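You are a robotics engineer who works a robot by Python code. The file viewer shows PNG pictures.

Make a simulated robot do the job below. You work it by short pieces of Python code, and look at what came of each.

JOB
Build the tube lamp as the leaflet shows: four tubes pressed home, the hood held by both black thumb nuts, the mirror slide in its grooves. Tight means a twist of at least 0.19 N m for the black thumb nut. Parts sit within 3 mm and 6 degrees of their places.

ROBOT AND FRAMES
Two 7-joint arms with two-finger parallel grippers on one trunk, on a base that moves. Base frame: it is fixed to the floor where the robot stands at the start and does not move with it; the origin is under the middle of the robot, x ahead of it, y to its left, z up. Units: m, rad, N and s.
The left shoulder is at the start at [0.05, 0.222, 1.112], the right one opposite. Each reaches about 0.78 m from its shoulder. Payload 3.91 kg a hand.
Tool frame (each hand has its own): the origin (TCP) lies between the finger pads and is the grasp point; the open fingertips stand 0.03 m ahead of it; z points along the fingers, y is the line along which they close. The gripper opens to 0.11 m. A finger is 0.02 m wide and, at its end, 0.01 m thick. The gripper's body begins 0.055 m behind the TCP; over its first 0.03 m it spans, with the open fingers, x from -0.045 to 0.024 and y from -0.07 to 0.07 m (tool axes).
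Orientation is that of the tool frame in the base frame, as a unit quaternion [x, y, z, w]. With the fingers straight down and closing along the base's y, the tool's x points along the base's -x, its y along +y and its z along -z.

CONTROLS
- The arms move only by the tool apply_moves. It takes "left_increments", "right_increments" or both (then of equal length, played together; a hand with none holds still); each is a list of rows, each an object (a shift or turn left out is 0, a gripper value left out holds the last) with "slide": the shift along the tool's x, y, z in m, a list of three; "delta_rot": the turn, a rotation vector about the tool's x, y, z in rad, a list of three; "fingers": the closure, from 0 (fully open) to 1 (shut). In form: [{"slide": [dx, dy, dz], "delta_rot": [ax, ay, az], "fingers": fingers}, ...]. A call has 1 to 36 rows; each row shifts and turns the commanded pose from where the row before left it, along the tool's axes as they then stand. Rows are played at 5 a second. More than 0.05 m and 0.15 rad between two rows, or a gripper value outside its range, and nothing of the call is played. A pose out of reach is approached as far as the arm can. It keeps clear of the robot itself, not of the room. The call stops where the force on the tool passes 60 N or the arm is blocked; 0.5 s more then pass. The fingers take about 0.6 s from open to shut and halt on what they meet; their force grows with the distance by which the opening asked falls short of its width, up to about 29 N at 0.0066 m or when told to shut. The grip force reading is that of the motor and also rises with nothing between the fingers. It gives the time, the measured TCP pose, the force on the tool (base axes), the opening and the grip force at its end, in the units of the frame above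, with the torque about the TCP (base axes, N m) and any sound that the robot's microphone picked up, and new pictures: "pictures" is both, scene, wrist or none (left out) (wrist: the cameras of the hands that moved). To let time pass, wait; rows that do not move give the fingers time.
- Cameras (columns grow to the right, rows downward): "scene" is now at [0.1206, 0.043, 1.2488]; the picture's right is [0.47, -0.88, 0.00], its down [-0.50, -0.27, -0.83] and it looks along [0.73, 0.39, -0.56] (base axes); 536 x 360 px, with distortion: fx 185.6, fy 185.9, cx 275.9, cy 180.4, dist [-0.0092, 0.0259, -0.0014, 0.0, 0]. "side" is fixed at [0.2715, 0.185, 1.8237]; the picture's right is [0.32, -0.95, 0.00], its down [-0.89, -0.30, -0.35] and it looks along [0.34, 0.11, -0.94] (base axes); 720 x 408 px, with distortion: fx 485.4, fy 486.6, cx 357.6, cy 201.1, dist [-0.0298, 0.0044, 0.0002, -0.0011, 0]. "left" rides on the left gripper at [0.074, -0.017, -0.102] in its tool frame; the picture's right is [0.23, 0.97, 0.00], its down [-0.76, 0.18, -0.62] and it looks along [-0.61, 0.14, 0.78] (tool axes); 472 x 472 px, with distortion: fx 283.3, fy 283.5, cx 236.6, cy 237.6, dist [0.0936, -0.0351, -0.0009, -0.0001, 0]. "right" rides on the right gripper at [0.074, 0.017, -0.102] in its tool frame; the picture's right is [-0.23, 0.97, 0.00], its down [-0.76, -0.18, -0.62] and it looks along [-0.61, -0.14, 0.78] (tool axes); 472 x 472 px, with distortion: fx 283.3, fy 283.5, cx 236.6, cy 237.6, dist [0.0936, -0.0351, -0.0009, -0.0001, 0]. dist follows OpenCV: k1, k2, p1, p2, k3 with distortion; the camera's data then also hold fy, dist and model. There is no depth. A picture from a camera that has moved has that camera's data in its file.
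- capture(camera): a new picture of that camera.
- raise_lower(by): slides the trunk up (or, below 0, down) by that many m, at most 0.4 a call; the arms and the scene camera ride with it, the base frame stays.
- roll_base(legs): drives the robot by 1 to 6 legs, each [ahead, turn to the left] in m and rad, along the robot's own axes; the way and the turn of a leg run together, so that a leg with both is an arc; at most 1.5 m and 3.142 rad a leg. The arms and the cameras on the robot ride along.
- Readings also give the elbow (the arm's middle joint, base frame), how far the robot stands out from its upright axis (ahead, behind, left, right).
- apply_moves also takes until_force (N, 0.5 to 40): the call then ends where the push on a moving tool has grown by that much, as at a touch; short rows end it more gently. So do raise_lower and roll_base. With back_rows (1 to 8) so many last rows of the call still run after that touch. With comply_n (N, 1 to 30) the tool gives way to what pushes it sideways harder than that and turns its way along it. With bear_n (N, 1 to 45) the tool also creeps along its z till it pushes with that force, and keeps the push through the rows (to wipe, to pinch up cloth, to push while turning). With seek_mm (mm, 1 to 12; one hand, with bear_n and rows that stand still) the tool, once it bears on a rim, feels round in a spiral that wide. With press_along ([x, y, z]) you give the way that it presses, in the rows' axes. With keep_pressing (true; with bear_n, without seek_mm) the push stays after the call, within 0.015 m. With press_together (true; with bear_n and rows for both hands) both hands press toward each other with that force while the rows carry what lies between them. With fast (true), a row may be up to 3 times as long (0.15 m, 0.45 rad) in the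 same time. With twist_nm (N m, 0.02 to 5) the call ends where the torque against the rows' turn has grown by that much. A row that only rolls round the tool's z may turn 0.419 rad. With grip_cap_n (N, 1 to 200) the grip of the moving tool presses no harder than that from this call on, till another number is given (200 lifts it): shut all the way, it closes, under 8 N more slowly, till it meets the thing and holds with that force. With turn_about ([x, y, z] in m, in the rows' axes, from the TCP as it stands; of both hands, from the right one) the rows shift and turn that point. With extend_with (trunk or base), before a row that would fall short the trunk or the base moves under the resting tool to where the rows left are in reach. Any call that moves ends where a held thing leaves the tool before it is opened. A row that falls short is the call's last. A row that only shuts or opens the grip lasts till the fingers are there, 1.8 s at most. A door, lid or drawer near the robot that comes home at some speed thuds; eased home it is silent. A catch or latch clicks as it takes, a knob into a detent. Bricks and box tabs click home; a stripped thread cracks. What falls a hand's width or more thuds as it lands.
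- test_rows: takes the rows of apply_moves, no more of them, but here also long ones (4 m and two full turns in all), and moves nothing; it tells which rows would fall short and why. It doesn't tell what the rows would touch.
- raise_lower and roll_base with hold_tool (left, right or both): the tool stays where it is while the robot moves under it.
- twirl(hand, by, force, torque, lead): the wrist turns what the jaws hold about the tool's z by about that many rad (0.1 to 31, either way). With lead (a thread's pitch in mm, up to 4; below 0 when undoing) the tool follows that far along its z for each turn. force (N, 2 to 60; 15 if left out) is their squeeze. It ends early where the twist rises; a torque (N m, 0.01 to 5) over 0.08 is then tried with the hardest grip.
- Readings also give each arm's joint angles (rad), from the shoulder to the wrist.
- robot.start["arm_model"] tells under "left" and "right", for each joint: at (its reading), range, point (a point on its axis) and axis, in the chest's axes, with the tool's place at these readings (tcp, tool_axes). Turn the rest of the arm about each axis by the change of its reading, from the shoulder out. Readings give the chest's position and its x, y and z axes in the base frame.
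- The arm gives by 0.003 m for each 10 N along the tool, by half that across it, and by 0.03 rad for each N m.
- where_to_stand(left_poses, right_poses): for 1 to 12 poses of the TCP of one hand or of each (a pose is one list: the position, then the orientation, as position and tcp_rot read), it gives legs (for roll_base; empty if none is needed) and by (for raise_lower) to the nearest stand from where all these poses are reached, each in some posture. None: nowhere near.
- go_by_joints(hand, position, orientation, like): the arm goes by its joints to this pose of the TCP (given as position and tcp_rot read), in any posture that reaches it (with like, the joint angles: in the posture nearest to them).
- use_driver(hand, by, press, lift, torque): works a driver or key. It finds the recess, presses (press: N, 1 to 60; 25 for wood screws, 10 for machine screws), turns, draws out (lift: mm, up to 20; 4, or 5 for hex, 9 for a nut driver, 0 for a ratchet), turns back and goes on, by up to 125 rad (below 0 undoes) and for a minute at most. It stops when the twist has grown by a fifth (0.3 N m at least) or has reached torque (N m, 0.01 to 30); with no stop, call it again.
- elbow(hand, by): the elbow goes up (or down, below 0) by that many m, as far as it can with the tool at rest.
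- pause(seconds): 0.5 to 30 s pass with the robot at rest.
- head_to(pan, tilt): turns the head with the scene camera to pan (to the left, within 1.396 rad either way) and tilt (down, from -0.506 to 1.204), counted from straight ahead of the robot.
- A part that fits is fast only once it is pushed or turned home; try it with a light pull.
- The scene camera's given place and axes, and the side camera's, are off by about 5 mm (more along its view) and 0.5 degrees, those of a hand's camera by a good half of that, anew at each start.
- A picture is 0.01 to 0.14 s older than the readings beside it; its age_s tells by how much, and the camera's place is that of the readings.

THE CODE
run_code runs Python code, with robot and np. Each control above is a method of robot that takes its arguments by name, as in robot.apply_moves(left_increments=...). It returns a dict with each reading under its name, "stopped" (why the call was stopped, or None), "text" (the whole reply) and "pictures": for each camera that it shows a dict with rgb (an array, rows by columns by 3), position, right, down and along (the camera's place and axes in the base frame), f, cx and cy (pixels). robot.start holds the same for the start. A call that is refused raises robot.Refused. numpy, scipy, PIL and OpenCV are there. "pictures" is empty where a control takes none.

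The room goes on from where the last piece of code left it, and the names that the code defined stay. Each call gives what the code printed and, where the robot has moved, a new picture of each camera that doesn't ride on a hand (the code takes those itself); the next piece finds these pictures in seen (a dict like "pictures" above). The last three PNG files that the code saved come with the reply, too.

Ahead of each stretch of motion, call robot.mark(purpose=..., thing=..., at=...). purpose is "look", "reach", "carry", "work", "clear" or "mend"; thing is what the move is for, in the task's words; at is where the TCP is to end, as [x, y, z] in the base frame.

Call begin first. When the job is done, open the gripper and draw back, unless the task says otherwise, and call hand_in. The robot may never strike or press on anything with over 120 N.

Request:
begin()

```text
The code runs in /workdir/runs/start0.
clock: 0.0
left_position: [0.3657, 0.3414, 1.1446]
left_tcp_rot: [0.0, 1.0, 0.0, 0.0]
left_contact_force: [-0.9, -0.3, 0.5]
left_moment: [0.01, -0.03, 0.01]
left_width: 0.11
left_finger_force: 0.0
left_joint angles: [-0.208, 2.192, 0.55, 1.768, 2.225, -1.695, 0.48]
left_elbow: [0.1042, 0.4591, 1.2885]
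right_position: [0.404, -0.0048, 1.1447]
right_tcp_rot: [-0.001, 1.0, 0.0, 0.0]
right_contact_force: [-0.4, -0.1, 0.1]
right_moment: [0.01, 0.01, -0.02]
right_width: 0.11
right_finger_force: 0.0
right_joint angles: [1.901, 0.178, -1.244, 1.415, -1.285, 1.984, -1.789]
right_elbow: [0.3319, -0.2539, 1.2161]
trunk travel left (down, up): [-0.354, 0.128]
robot x, y, heading: [0.0, 0.0024, 0.001]
stands out: [0.448, 0.293, 0.532, 0.323]
chest position: [-0.001, -0.0001, 1.1124]
chest axes: [[1.0, 0.0, 0.0], [0.0, 1.0, 0.0], [0.0, 0.0, 1.0]]
head pan, tilt: [0.489, 0.599]
at 0 s; pictures: scene, side
```

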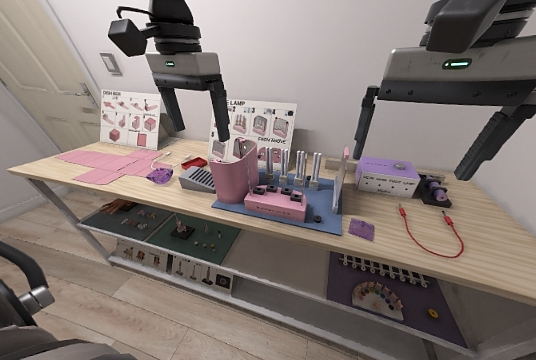

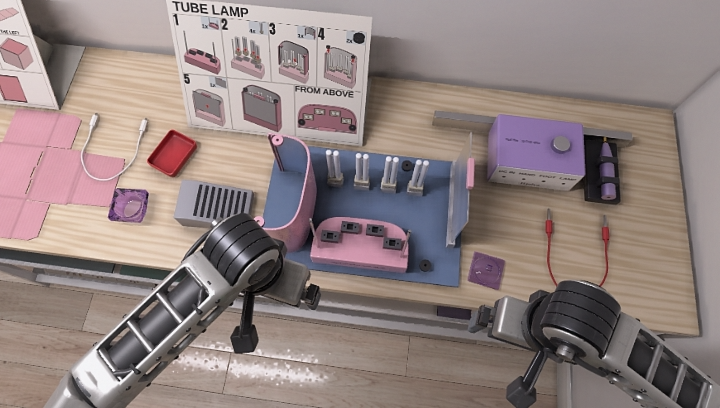

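```python
import numpy as np, cv2, json
from PIL import Image
print(robot.start.keys())
print(robot.start['text'])
P={}
for c in ['scene','side','left','right']:
    r=robot.capture(camera=c)
    p=r['pictures'][c]; P[c]=p
    print(c,{k:v for k,v in p.items() if k!='rgb'})
def save(im,name,box=None,s=1):
    if isinstance(im,dict): im=im['rgb']
    if box is not None: im=im[box[1]:box[3],box[0]:box[2]]
    im=cv2.resize(np.asarray(im),None,fx=s,fy=s,interpolation=cv2.INTER_CUBIC)
    Image.fromarray(im).save(name)
save(P['side'],'a.png',(160,0,380,150),6)
save(P['left'],'b.png',None,2)
save(P['right'],'c.png',None,2)
print(robot.start['arm_model'])
```

```text
dict_keys(['stopped', 'text', 'clock', 'left_position', 'left_tcp_rot', 'left_contact_force', 'left_moment', 'left_width', 'left_finger_force', 'left_joint angles', 'left_elbow', 'right_position', 'right_tcp_rot', 'right_contact_force', 'right_moment', 'right_width', 'right_finger_force', 'right_joint angles', 'right_elbow', 'trunk travel left (down, up)', 'robot x, y, heading', 'stands out', 'chest position', 'chest axes', 'head pan, tilt', 'pictures', 'arm_model'])
clock: 0.0
left_position: [0.3657, 0.3414, 1.1446]
left_tcp_rot: [0.0, 1.0, 0.0, 0.0]
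left_contact_force: [-0.9, -0.3, 0.5]
left_moment: [0.01, -0.03, 0.01]
left_width: 0.11
left_finger_force: 0.0
left_joint angles: [-0.208, 2.192, 0.55, 1.768, 2.225, -1.695, 0.48]
left_elbow: [0.1042, 0.4591, 1.2885]
right_position: [0.404, -0.0048, 1.1447]
right_tcp_rot: [-0.001, 1.0, 0.0, 0.0]
right_contact_force: [-0.4, -0.1, 0.1]
right_moment: [0.01, 0.01, -0.02]
right_width: 0.11
right_finger_force: 0.0
right_joint angles: [1.901, 0.178, -1.244, 1.415, -1.285, 1.984, -1.789]
right_elbow: [0.3319, -0.2539, 1.2161]
trunk travel left (down, up): [-0.354, 0.128]
robot x, y, heading: [0.0, 0.0024, 0.001]
stands out: [0.448, 0.293, 0.532, 0.323]
chest position: [-0.001, -0.0001, 1.1124]
chest axes: [[1.0, 0.0, 0.0], [0.0, 1.0, 0.0], [0.0, 0.0, 1.0]]
head pan, tilt: [0.489, 0.599]
scene {'position': array([0.1206, 0.043 , 1.2488]), 'right': array([ 0.47  , -0.8827,  0.    ]), 'down': array([-0.4977, -0.265 , -0.8259]), 'along': array([ 0.729 ,  0.3882, -0.5638]), 'f': 185.6, 'cx': 275.9, 'cy': 180.4, 'fy': 185.9, 'dist': array([-0.0092,  0.0259, -0.0014,  0.    ,  0.    ]), 'model': 'radial', 'age_s': 0.031}
side {'position': array([0.2715, 0.185 , 1.8237]), 'right': array([ 0.3159, -0.9488,  0.    ]), 'down': array([-0.8872, -0.2954, -0.3544]), 'along': array([ 0.3363,  0.1119, -0.9351]), 'f': 485.4, 'cx': 357.6, 'cy': 201.1, 'fy': 486.6, 'dist': array([-0.0298,  0.0044,  0.0002, -0.0011,  0.    ]), 'model': 'radial', 'age_s': 0.024}
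left {'position': array([0.2908, 0.3245, 1.2451]), 'right': array([-2.276e-01,  9.737e-01, -4.000e-04]), 'down': array([0.7616, 0.1782, 0.6231]), 'along': array([ 0.6068,  0.1415, -0.7821]), 'f': 283.3, 'cx': 236.6, 'cy': 237.6, 'fy': 283.5, 'dist': array([ 0.0936, -0.0351, -0.0009, -0.0001,  0.    ]), 'model': 'radial', 'age_s': 0.027}
right {'position': array([0.3309, 0.0127, 1.2484]), 'right': array([ 0.2272,  0.9738, -0.001 ]), 'down': array([ 0.7629, -0.1773,  0.6218]), 'along': array([ 0.6052, -0.1421, -0.7832]), 'f': 283.3, 'cx': 236.6, 'cy': 237.6, 'fy': 283.5, 'dist': array([ 0.0936, -0.0351, -0.0009, -0.0001,  0.    ]), 'model': 'radial', 'age_s': 0.04}
{'left': {'at': [-0.20822, 2.19126, 0.54943, 1.76784, 2.22599, -1.69419, 0.47962], 'range': [[-1.15192, 2.96706], [-0.40143, 2.56563], [-2.56563, 2.56563], [0.03491, 2.51327], [-2.86234, 2.86234], [-2.00713, 2.00713], [-3.00197, 3.00197]], 'point': [[0.05, 0.1578, 0.0], [0.05, 0.2222, 0.0], [0.0607, 0.2949, 0.0508], [0.1042, 0.4583, 0.1741], [0.1913, 0.4309, 0.1976], [0.3638, 0.3414, 0.2218], [0.3639, 0.3414, 0.1668]], 'axis': [[0.0, -1.0, 0.0], [0.9784, 0.0, -0.2066], [-0.1202, -0.8136, -0.5689], [0.3676, 0.4959, -0.7867], [-0.8808, 0.4571, -0.1235], [-0.4606, -0.8876, -0.0001], [-0.0004, 0.0001, 1.0]], 'slides': [False, False, False, False, False, False, False], 'tcp': [0.3639, 0.3414, 0.0318], 'tool_axes': [[-1.0, -0.0009, -0.0004], [-0.0009, 1.0, -0.0001], [0.0004, -0.0001, -1.0]]}, 'right': {'at': [1.89979, 0.1775, -1.2439, 1.41581, -1.28404, 1.98514, -1.78826], 'range': [[-1.15192, 2.96706], [-0.40143, 2.56563], [-2.56563, 2.56563], [0.03491, 2.51327], [-2.86234, 2.86234], [-2.00713, 2.00713], [-3.00197, 3.00197]], 'point': [[0.05, -0.1578, 0.0], [0.05, -0.2222, 0.0], [0.1332, -0.238, 0.0284], [0.3283, -0.2561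, 0.1018], [0.3648, -0.1801, 0.1441], [0.4035, -0.0051, 0.2229], [0.4035, -0.0051, 0.1679]], 'axis': [[0.0, -1.0, 0.0], [0.3231, 0.0, -0.9464], [0.9315, -0.1766, 0.318], [-0.3597, -0.316, 0.878], [0.1976, 0.8938, 0.4026], [-0.9764, 0.2159, -0.0001], [0.0001, 0.0001, -1.0]], 'slides': [False, False, False, False, False, False, False], 'tcp': [0.4035, -0.0051, 0.0329], 'tool_axes': [[-1.0, 0.0002, -0.0001], [0.0002, 1.0, 0.0001], [0.0001, 0.0001, -1.0]]}}
at 0 s; pictures: a.png, b.png, c.png
```

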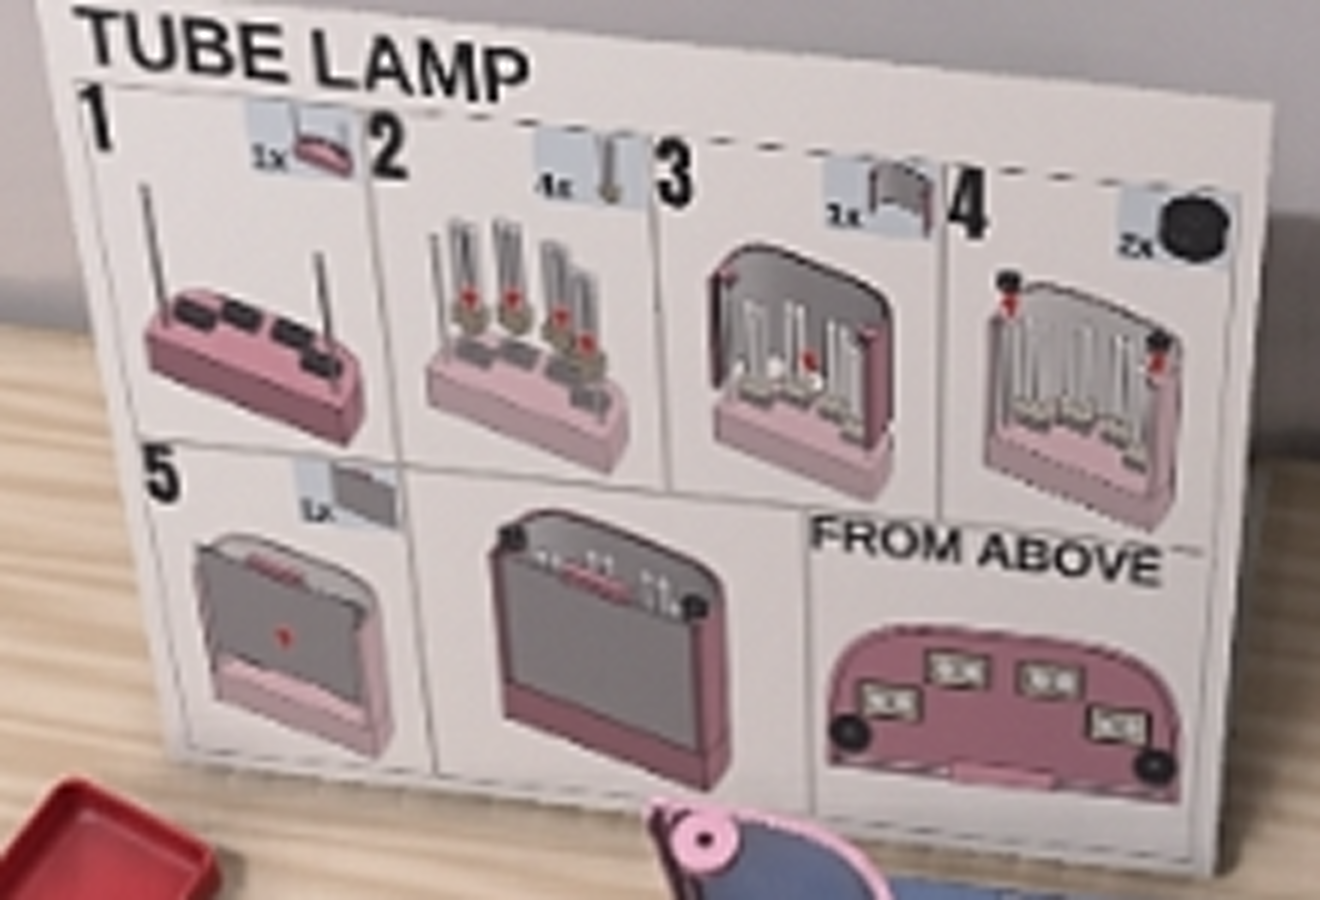

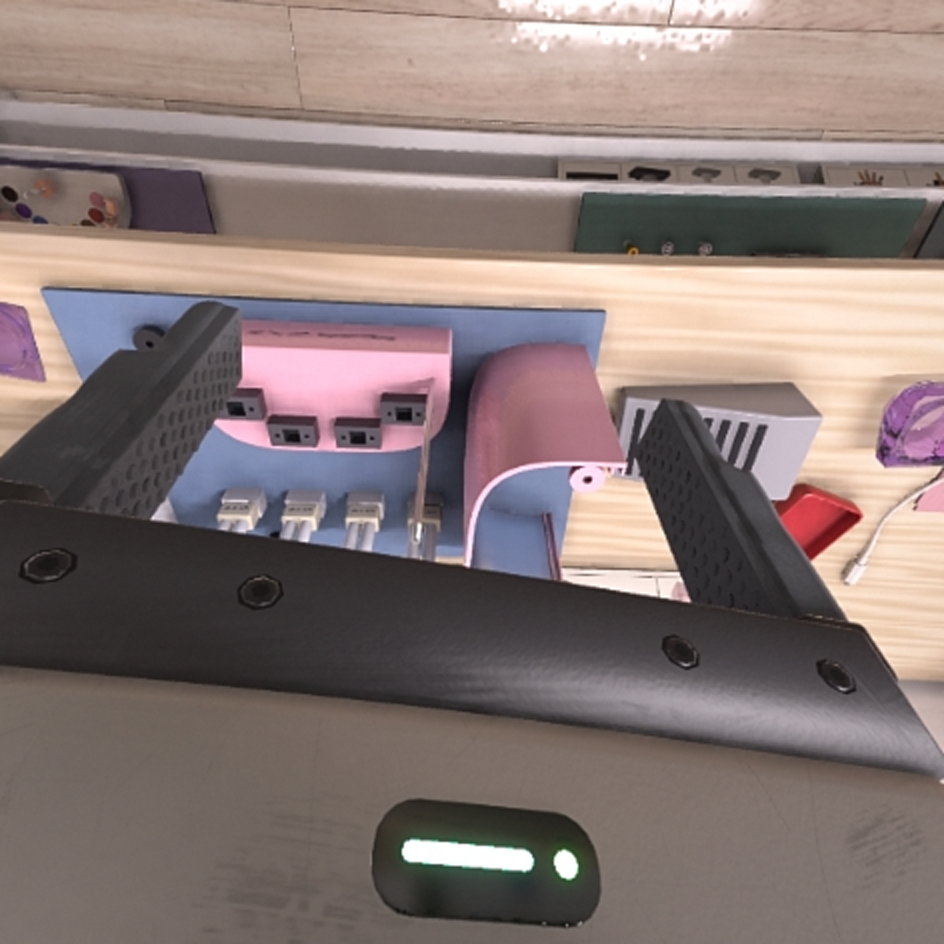

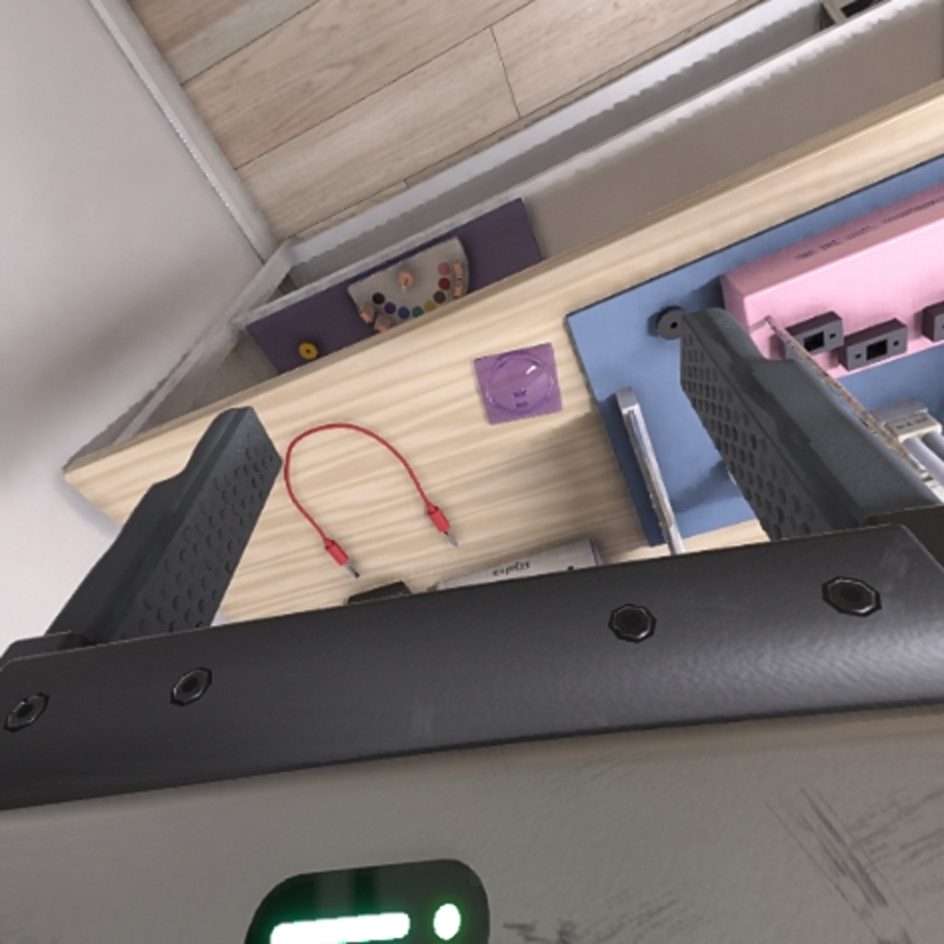

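```python
save(P['side'],'a.png',(240,115,490,300),6)
save(P['scene'],'b.png',(195,90,365,245),8)
save(P['left'],'c.png',(90,140,330,300),6)
```

```text
at 0 s; pictures: a.png, b.png, c.png
```

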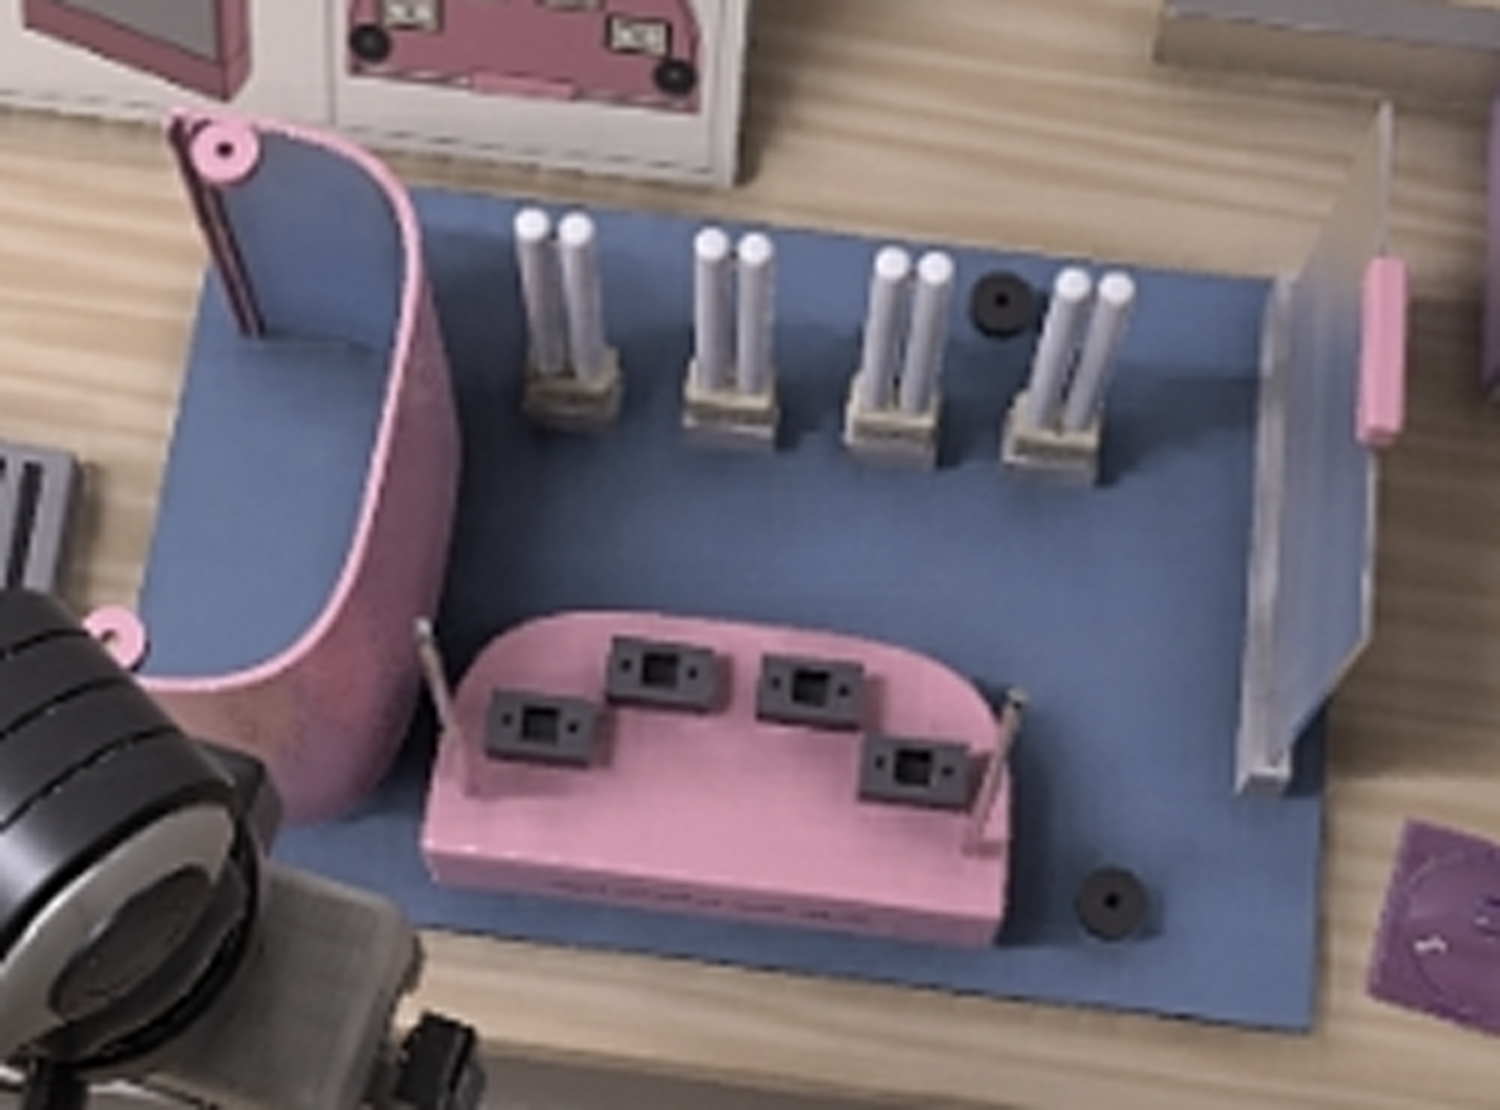

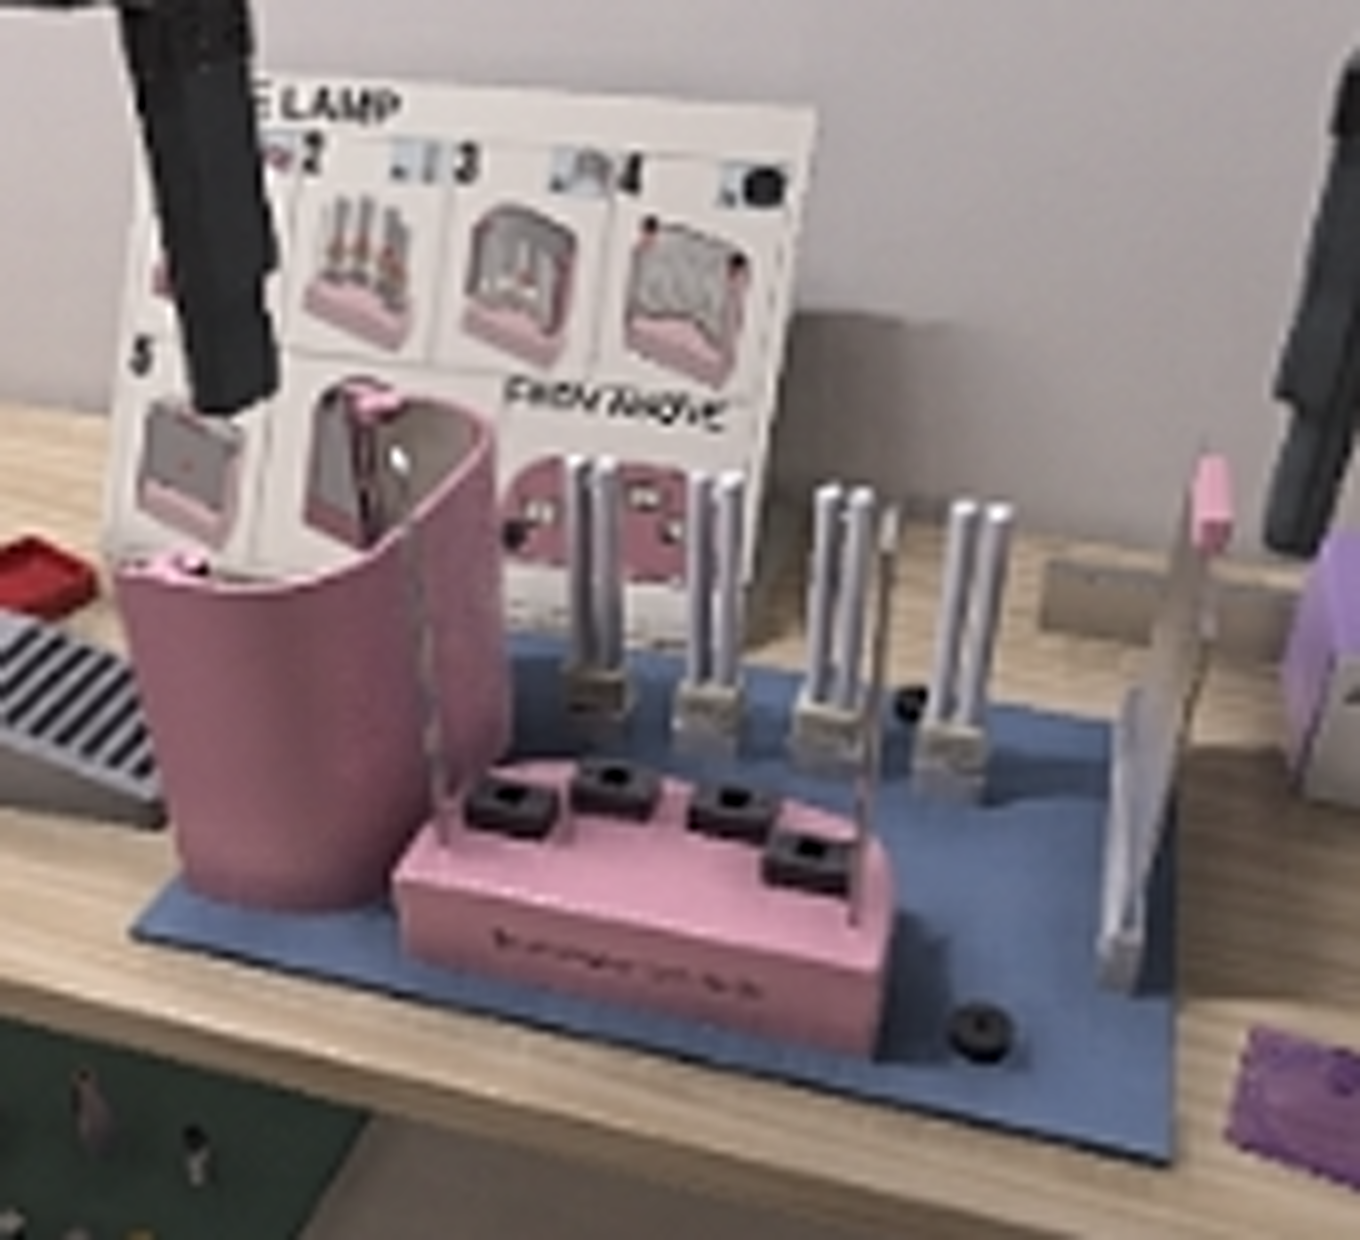

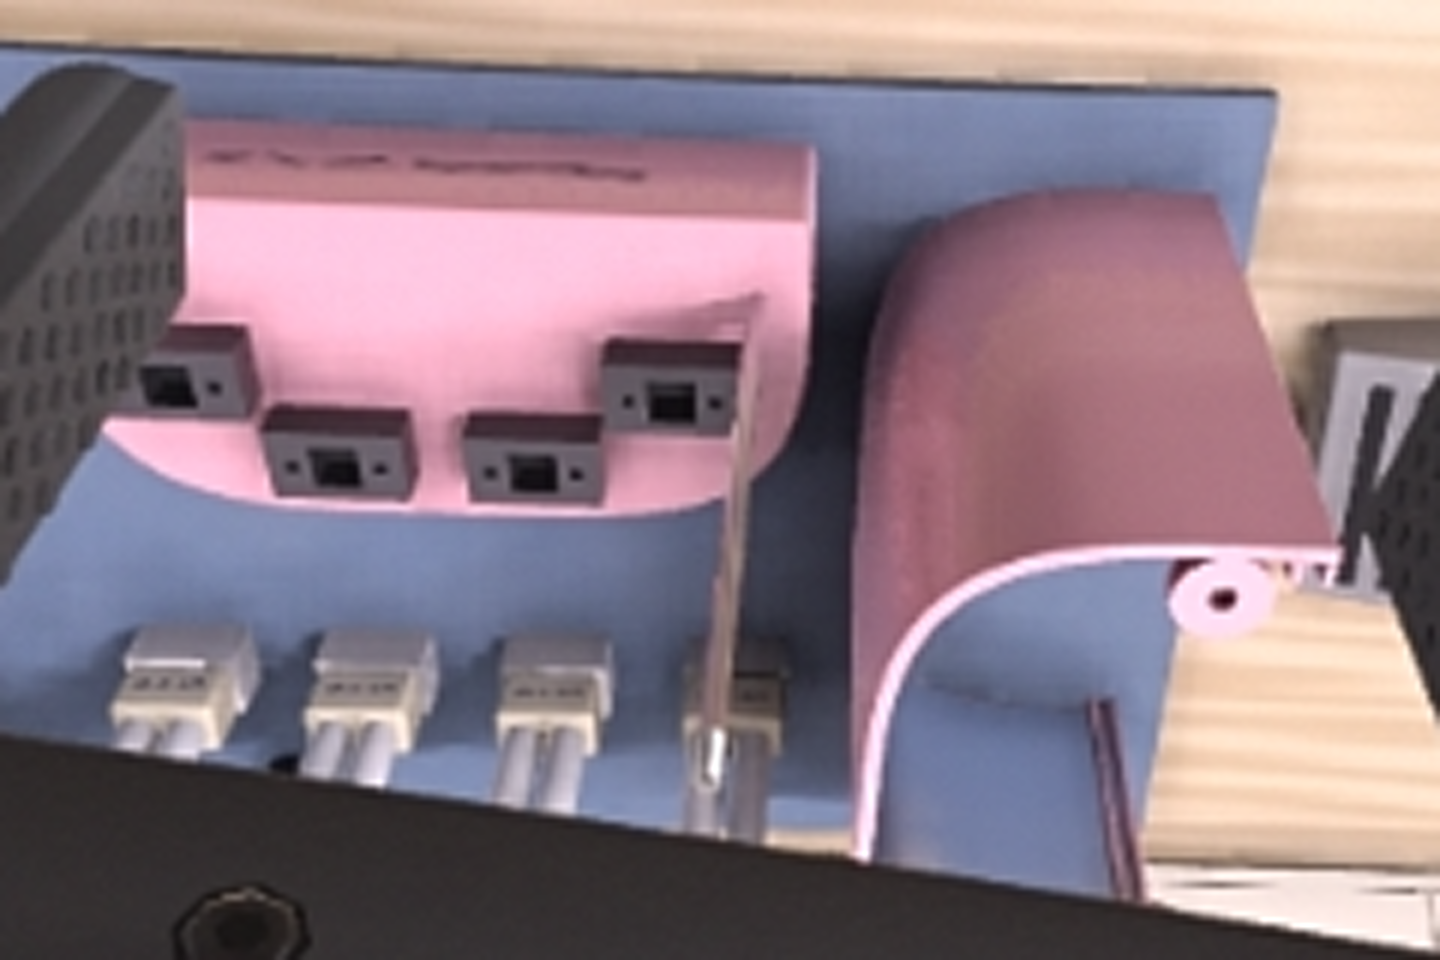

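```python
from scipy.spatial.transform import Rotation as Rot
from scipy.optimize import least_squares
np.set_printoptions(precision=4,suppress=True,linewidth=150)
def K(p): return np.array([[p['f'],0,p['cx']],[0,p.get('fy',p['f']),p['cy']],[0,0,1.]])
def Rc(p):
    M=np.array([p['right'],p['down'],p['along']],float).T
    u,s,vt=np.linalg.svd(M); return u@vt
def ray(p,uv):
    n=cv2.undistortPoints(np.array([[uv]],float),K(p),np.array(p['dist'],float))[0,0]
    d=Rc(p)@np.array([n[0],n[1],1.]); return np.array(p['position'],float),d/np.linalg.norm(d)
def proj(p,X):
    X=np.atleast_2d(X); Y=(X-p['position'])@Rc(p)
    x=Y[:,0]/Y[:,2]; y=Y[:,1]/Y[:,2]; k1,k2,p1,p2,k3=p['dist']; r2=x*x+y*y
    c=1+k1*r2+k2*r2*r2+k3*r2**3
    xd=x*c+2*p1*x*y+p2*(r2+2*x*x); yd=y*c+p1*(r2+2*y*y)+2*p2*x*y
    return np.stack([p['f']*xd+p['cx'],p['fy']*yd+p['cy']],1)
def onz(p,uv,z):
    o,d=ray(p,uv); return o+d*(z-o[2])/d[2]
def tri(obs):
    A=np.zeros((3,3));b=np.zeros(3)
    for p,uv in obs:
        o,d=ray(p,uv); M=np.eye(3)-np.outer(d,d); A+=M;b+=M@o
    X=np.linalg.solve(A,b)
    return X,[np.round(proj(p,X)[0]-uv,1) for p,uv in obs]
def up(uv,o,s): return np.array([(uv[0]+.5)/s-.5+o[0],(uv[1]+.5)/s-.5+o[1]])
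S=dict(s1=(540,722),s2=(659,667),s3=(810,685),s4=(912,766),rLt=(423,628),rRt=(1017,696),rLb=(470,795),rRb=(968,850),
 t1a=(533,224),t1b=(576,227),t2a=(711,242),t2b=(755,247),t3a=(891,262),t3b=(935,267),t4a=(1072,283),t4b=(1116,288),nA=(1001,300),nB=(1110,900),eF=(225,149),eN=(112,637),mR=(1311,1030),bL=(425,848),bR=(1001,918))
C=dict(s1=(511,795),s2=(616,775),s3=(735,797),s4=(811,848),rRt=(891,512),rRb=(855,925),rLb=(446,845),t1a=(577,462),t1b=(606,464),t2a=(701,476),t2b=(731,478),t3a=(828,492),t3b=(861,494),t4a=(964,508),t4b=(999,512),nB=(981,1024),mL=(133,935),mR=(1172,1160),eF=(372,399),bL=(394,877),bR=(880,965))
L=dict(s1=(672,403),s2=(533,472),s3=(334,467),s4=(167,386),rLt=(708,775),rLb=(755,297),eN=(1222,598),mL=(1277,93),bL=(812,220))
O={'side':{k:up(v,(240,115),6) for k,v in S.items()},'scene':{k:up(v,(195,90),8) for k,v in C.items()},'left':{k:up(v,(90,140),6) for k,v in L.items()}}
for k in sorted(set(S)|set(C)|set(L)):
    obs=[(P[c],O[c][k]) for c in O if k in O[c]]
    if len(obs)>1: print(k,*tri(obs))
save(P['right'],'a.png',(270,80,472,290),6)
```

```text
bL [0.4766 0.3513 0.8634] [array([ 1.4, -0.9]), array([-0.5, -0.3]), array([ 0.7, -1.5])]
bR [0.5119 0.1592 0.87  ] [array([ 1.4, -0.1]), array([-0.9,  0. ])]
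eF [0.6481 0.475  0.9799] [array([ 0.6, -0.2]), array([-0.3,  0. ])]
eN [0.4809 0.4417 0.9832] [array([2.1, 0.3]), array([3.3, 0.4])]
mL [0.441  0.4669 0.8109] [array([ 0.4, -0.2]), array([ 0.8, -0.8])]
mR [0.5202 0.0451 0.8185] [array([1. , 0.1]), array([-0.7, -0.1])]
nB [0.5392 0.1244 0.8319] [array([ 1.1, -0. ]), array([-0.8, -0. ])]
rLb [0.4979 0.3414 0.8683] [array([ 1.8, -0.9]), array([-0.8, -0.2]), array([ 0.7, -1.3])]
rLt [0.496  0.3436 1.0404] [array([0.7, 0.4]), array([1.3, 0.6])]
rRb [0.5315 0.1764 0.8667] [array([ 1.3, -0.1]), array([-0.9,  0. ])]
rRt [0.5312 0.1778 1.04  ] [array([ 1.1, -0.1]), array([-0.8,  0. ])]
s1 [0.5254 0.3261 0.881 ] [array([ 1.5, -0.6]), array([-0.6, -0.3]), array([ 0.6, -1. ])]
s2 [0.5557 0.2941 0.8816] [array([ 1.4, -0.3]), array([-0.8, -0. ]), array([ 0.2, -0.1])]
s3 [0.5662 0.244  0.8808] [array([ 1.2, -0.4]), array([-0.8, -0. ]), array([-0.1, -0.3])]
s4 [0.5504 0.2035 0.8808] [array([ 1. , -0.7]), array([-0.8, -0. ]), array([-0.5, -0.8])]
t1a [0.6623 0.373  0.9635] [array([ 1.3, -0.3]), array([-0.7,  0.1])]
t1b [0.6653 0.3591 0.9643] [array([ 1.3, -0.3]), array([-0.7,  0.1])]
t2a [0.6741 0.3152 0.9643] [array([ 1.4, -0.3]), array([-0.8,  0.1])]
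t2b [0.6762 0.3009 0.9656] [array([ 1.3, -0.2]), array([-0.7,  0.1])]
t3a [0.6852 0.2575 0.9647] [array([ 1.1, -0.1]), array([-0.6,  0. ])]
t3b [0.6874 0.2431 0.966 ] [array([ 1.2, -0.1]), array([-0.7,  0. ])]
t4a [0.6961 0.1991 0.9656] [array([ 1.2, -0.1]), array([-0.7,  0. ])]
t4b [0.6989 0.1848 0.9658] [array([ 1.3, -0.1]), array([-0.8,  0. ])]
at 0 s; pictures: a.png
```

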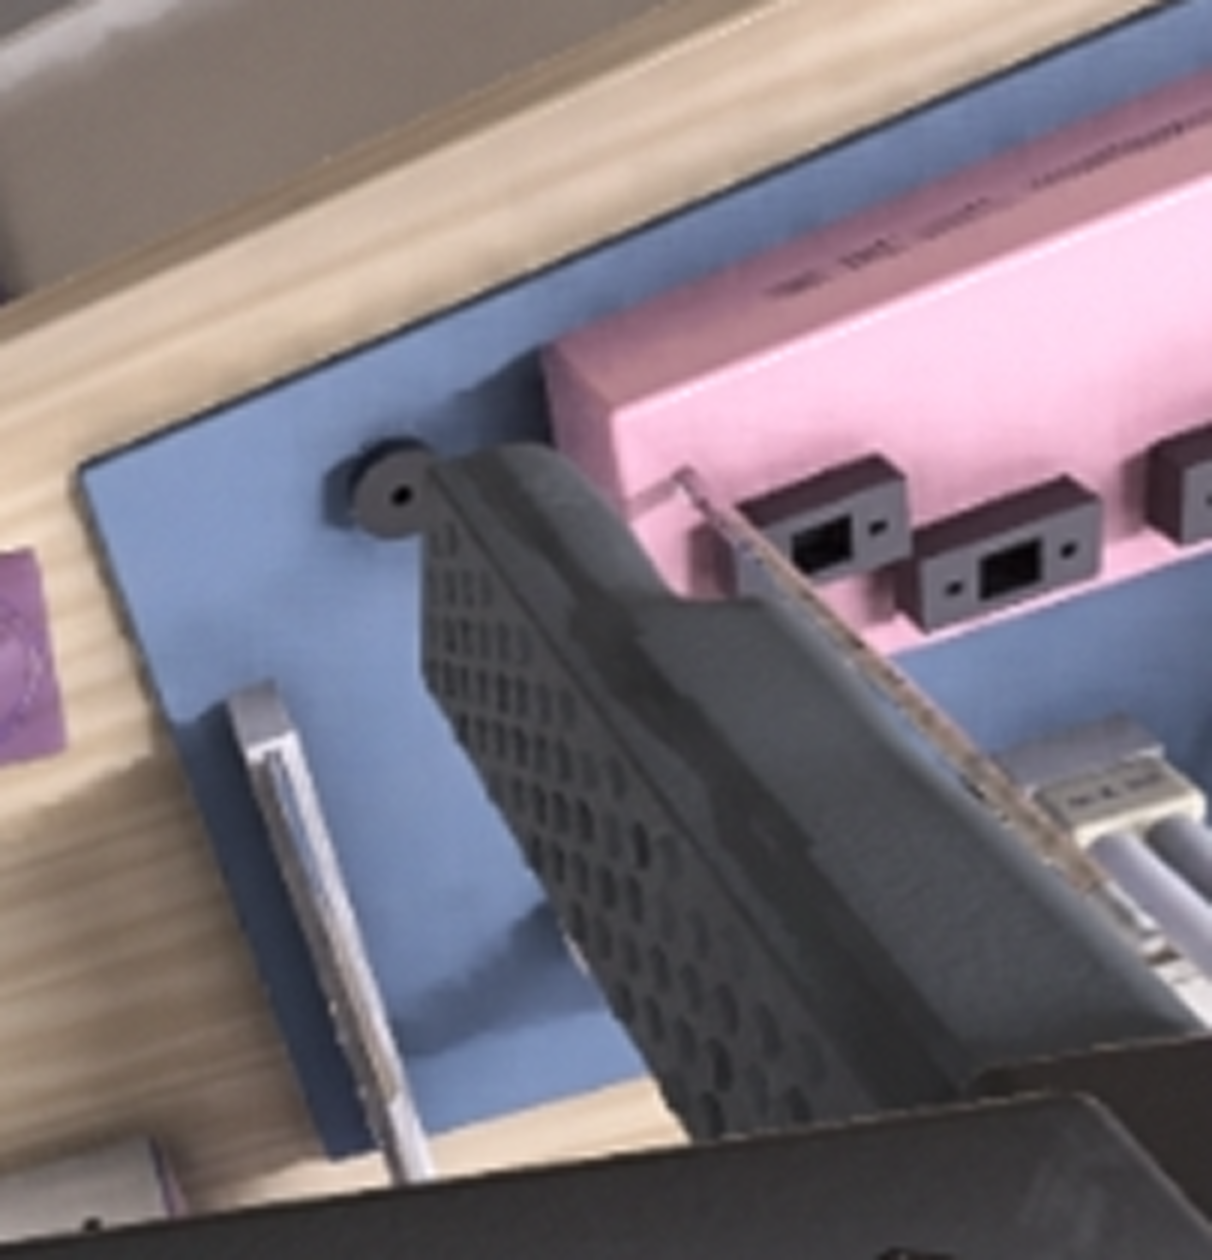

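```python
Rr=dict(s4=(822,547),s3=(1010,569),nB=(402,495),mR=(80,470),bR=(614,411),rRb=(683,477))
O['right']={k:up(v,(270,80),6) for k,v in Rr.items()}
IM=[(c,P[c],O[c]) for c in O]   # (camera id, picture, observations)
CAMS=['side','scene','left','right']
CORR={c:np.zeros(6) for c in CAMS}
def cor(p,c,x=None):
    x=CORR[c] if x is None else x
    R=Rc(p); R2=R@Rot.from_rotvec(x[3:]).as_matrix()
    q=dict(p); q['position']=np.array(p['position'])+R@x[:3]; q['right'],q['down'],q['along']=R2.T
    return q
def bundle(IM,extra=None,sig=0.35,verbose=True):
    keys=sorted({k for _,_,o in IM for k in o}); keys=[k for k in keys if sum(k in o for _,_,o in IM)>1]
    X0=np.array([tri([(p,o[k]) for _,p,o in IM if k in o])[0] for k in keys])
    def f(x):
        r=[];X=dict(zip(keys,x[24:].reshape(-1,3)))
        for c,p,o in IM:
            i=CAMS.index(c); q=cor(p,c,x[6*i:6*i+6]); ks=[k for k in o if k in X]
            if ks: r.append(((proj(q,np.array([X[k] for k in ks]))-np.array([o[k] for k in ks]))/sig).ravel())
        for i,c in enumerate(CAMS):
            s=np.array([.003,.003,.005,.005,.005,.005])*(1 if i<2 else .55)
            r.append(x[6*i:6*i+6]/s)
        if extra: r.append(np.array(extra(X)))
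        return np.concatenate(r)
    s=least_squares(f,np.r_[np.zeros(24),X0.ravel()],loss='soft_l1',f_scale=2,x_scale=0.001)
    for i,c in enumerate(CAMS): CORR[c]=s.x[6*i:6*i+6]
    X=dict(zip(keys,s.x[24:].reshape(-1,3)))
    if verbose: print('rms',np.sqrt(np.mean(s.fun**2)),CORR)
    return X
def ex(X):
    r=[(X['s1'][2]-X[k][2])/.0003 for k in ['s2','s3','s4']]+[(X['mL'][2]-X['mR'][2])/.0005]+[(X['bL'][2]-X[k][2])/.001 for k in ['bR','rLb','rRb']]
    r+=[(X['t1a'][2]-X[k][2])/.0005 for k in ['t1b','t2a','t2b','t3a','t3b','t4a','t4b']]+[(X['eF'][2]-X['eN'][2])/.0005]
    r+=list((X['rLt']-X['rLb'])[:2]/.001)+list((X['rRt']-X['rRb'])[:2]/.001)
    return r
X=bundle(IM,ex)
d=X['s1']-X['s4']; yaw=np.arctan2(-d[0],d[1]); print(np.degrees(yaw))
d=X['rLt']-X['rRt']; print(np.degrees(np.arctan2(-d[0],d[1])))
U=np.array([np.cos(yaw),np.sin(yaw),0]);V=np.array([-np.sin(yaw),np.cos(yaw),0]);Z=np.array([0,0,1.])
def uvz(p): return np.array([p@U,p@V,p[2]])
def W(u,v,z): return u*U+v*V+z*Z
for k in X: print(k,X[k],uvz(X[k]))
sd=cor(P['side'],'side')
print('nutA',uvz(onz(sd,O['side']['nA'],X['nB'][2])))
for uv in [(330,293),(450,306),(690,334),(20,251)]: print('edge',uvz(onz(sd,uv,0.815)))
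save(P['scene'],'a.png',None,3)
save(P['side'],'b.png',None,2)
```

```text
rms 0.4634913979100118 {'side': array([ 0.0027, -0.0015,  0.0026,  0.0041,  0.0028,  0.0031]), 'scene': array([ 0.0007,  0.0012,  0.004 , -0.0031,  0.0014,  0.0063]), 'left': array([ 0.0008,  0.0006, -0.0024, -0.0004,  0.0021,  0.0005]), 'right': array([-0.0002, -0.0008, -0.0004,  0.0006,  0.0003, -0.0019])}
11.263841969698714
11.303360381895763
bL [0.4823 0.3523 0.8573] [0.5418 0.2513 0.8573]
bR [0.5204 0.1589 0.8579] [0.5414 0.0542 0.8579]
eF [0.6585 0.4756 0.9716] [0.7387 0.3379 0.9716]
eN [0.4903 0.4454 0.9715] [0.5679 0.341  0.9715]
mL [0.4443 0.4707 0.8043] [0.5276 0.3748 0.8043]
mR [0.5294 0.0427 0.8043] [ 0.5275 -0.0615  0.8043]
nB [0.549  0.1228 0.819 ] [0.5624 0.0132 0.819 ]
rLb [0.5059 0.3431 0.8576] [0.5631 0.2377 0.8576]
rLt [0.5059 0.3441 1.0311] [0.5633 0.2387 1.0311]
rRb [0.5402 0.1757 0.8573] [0.5641 0.0668 0.8573]
rRt [0.5394 0.1764 1.0324] [0.5634 0.0677 1.0324]
s1 [0.5335 0.3269 0.8716] [0.5871 0.2164 0.8716]
s2 [0.5642 0.2944 0.8716] [0.6109 0.1785 0.8716]
s3 [0.5744 0.2434 0.8716] [0.6109 0.1265 0.8716]
s4 [0.5584 0.2019 0.8716] [0.5871 0.089  0.8716]
t1a [0.6715 0.3731 0.9563] [0.7315 0.2347 0.9563]
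t1b [0.675  0.3593 0.9563] [0.7321 0.2205 0.9563]
t2a [0.6837 0.315  0.9563] [0.7321 0.1754 0.9563]
t2b [0.6866 0.3008 0.9563] [0.7321 0.1609 0.9563]
t3a [0.6953 0.2566 0.9563] [0.732  0.1159 0.9563]
t3b [0.6982 0.2423 0.9563] [0.732  0.1013 0.9563]
t4a [0.7067 0.1978 0.9563] [0.7317 0.0559 0.9563]
t4b [0.7096 0.1834 0.9563] [0.7317 0.0413 0.9563]
nutA [0.789  0.0711 0.819 ]
edge [0.4797 0.2033 0.815 ]
edge [ 0.4828 -0.0456  0.815 ]
edge [ 0.4831 -0.539   0.815 ]
edge [0.486  0.8807 0.815 ]
at 0 s; pictures: a.png, b.png
```

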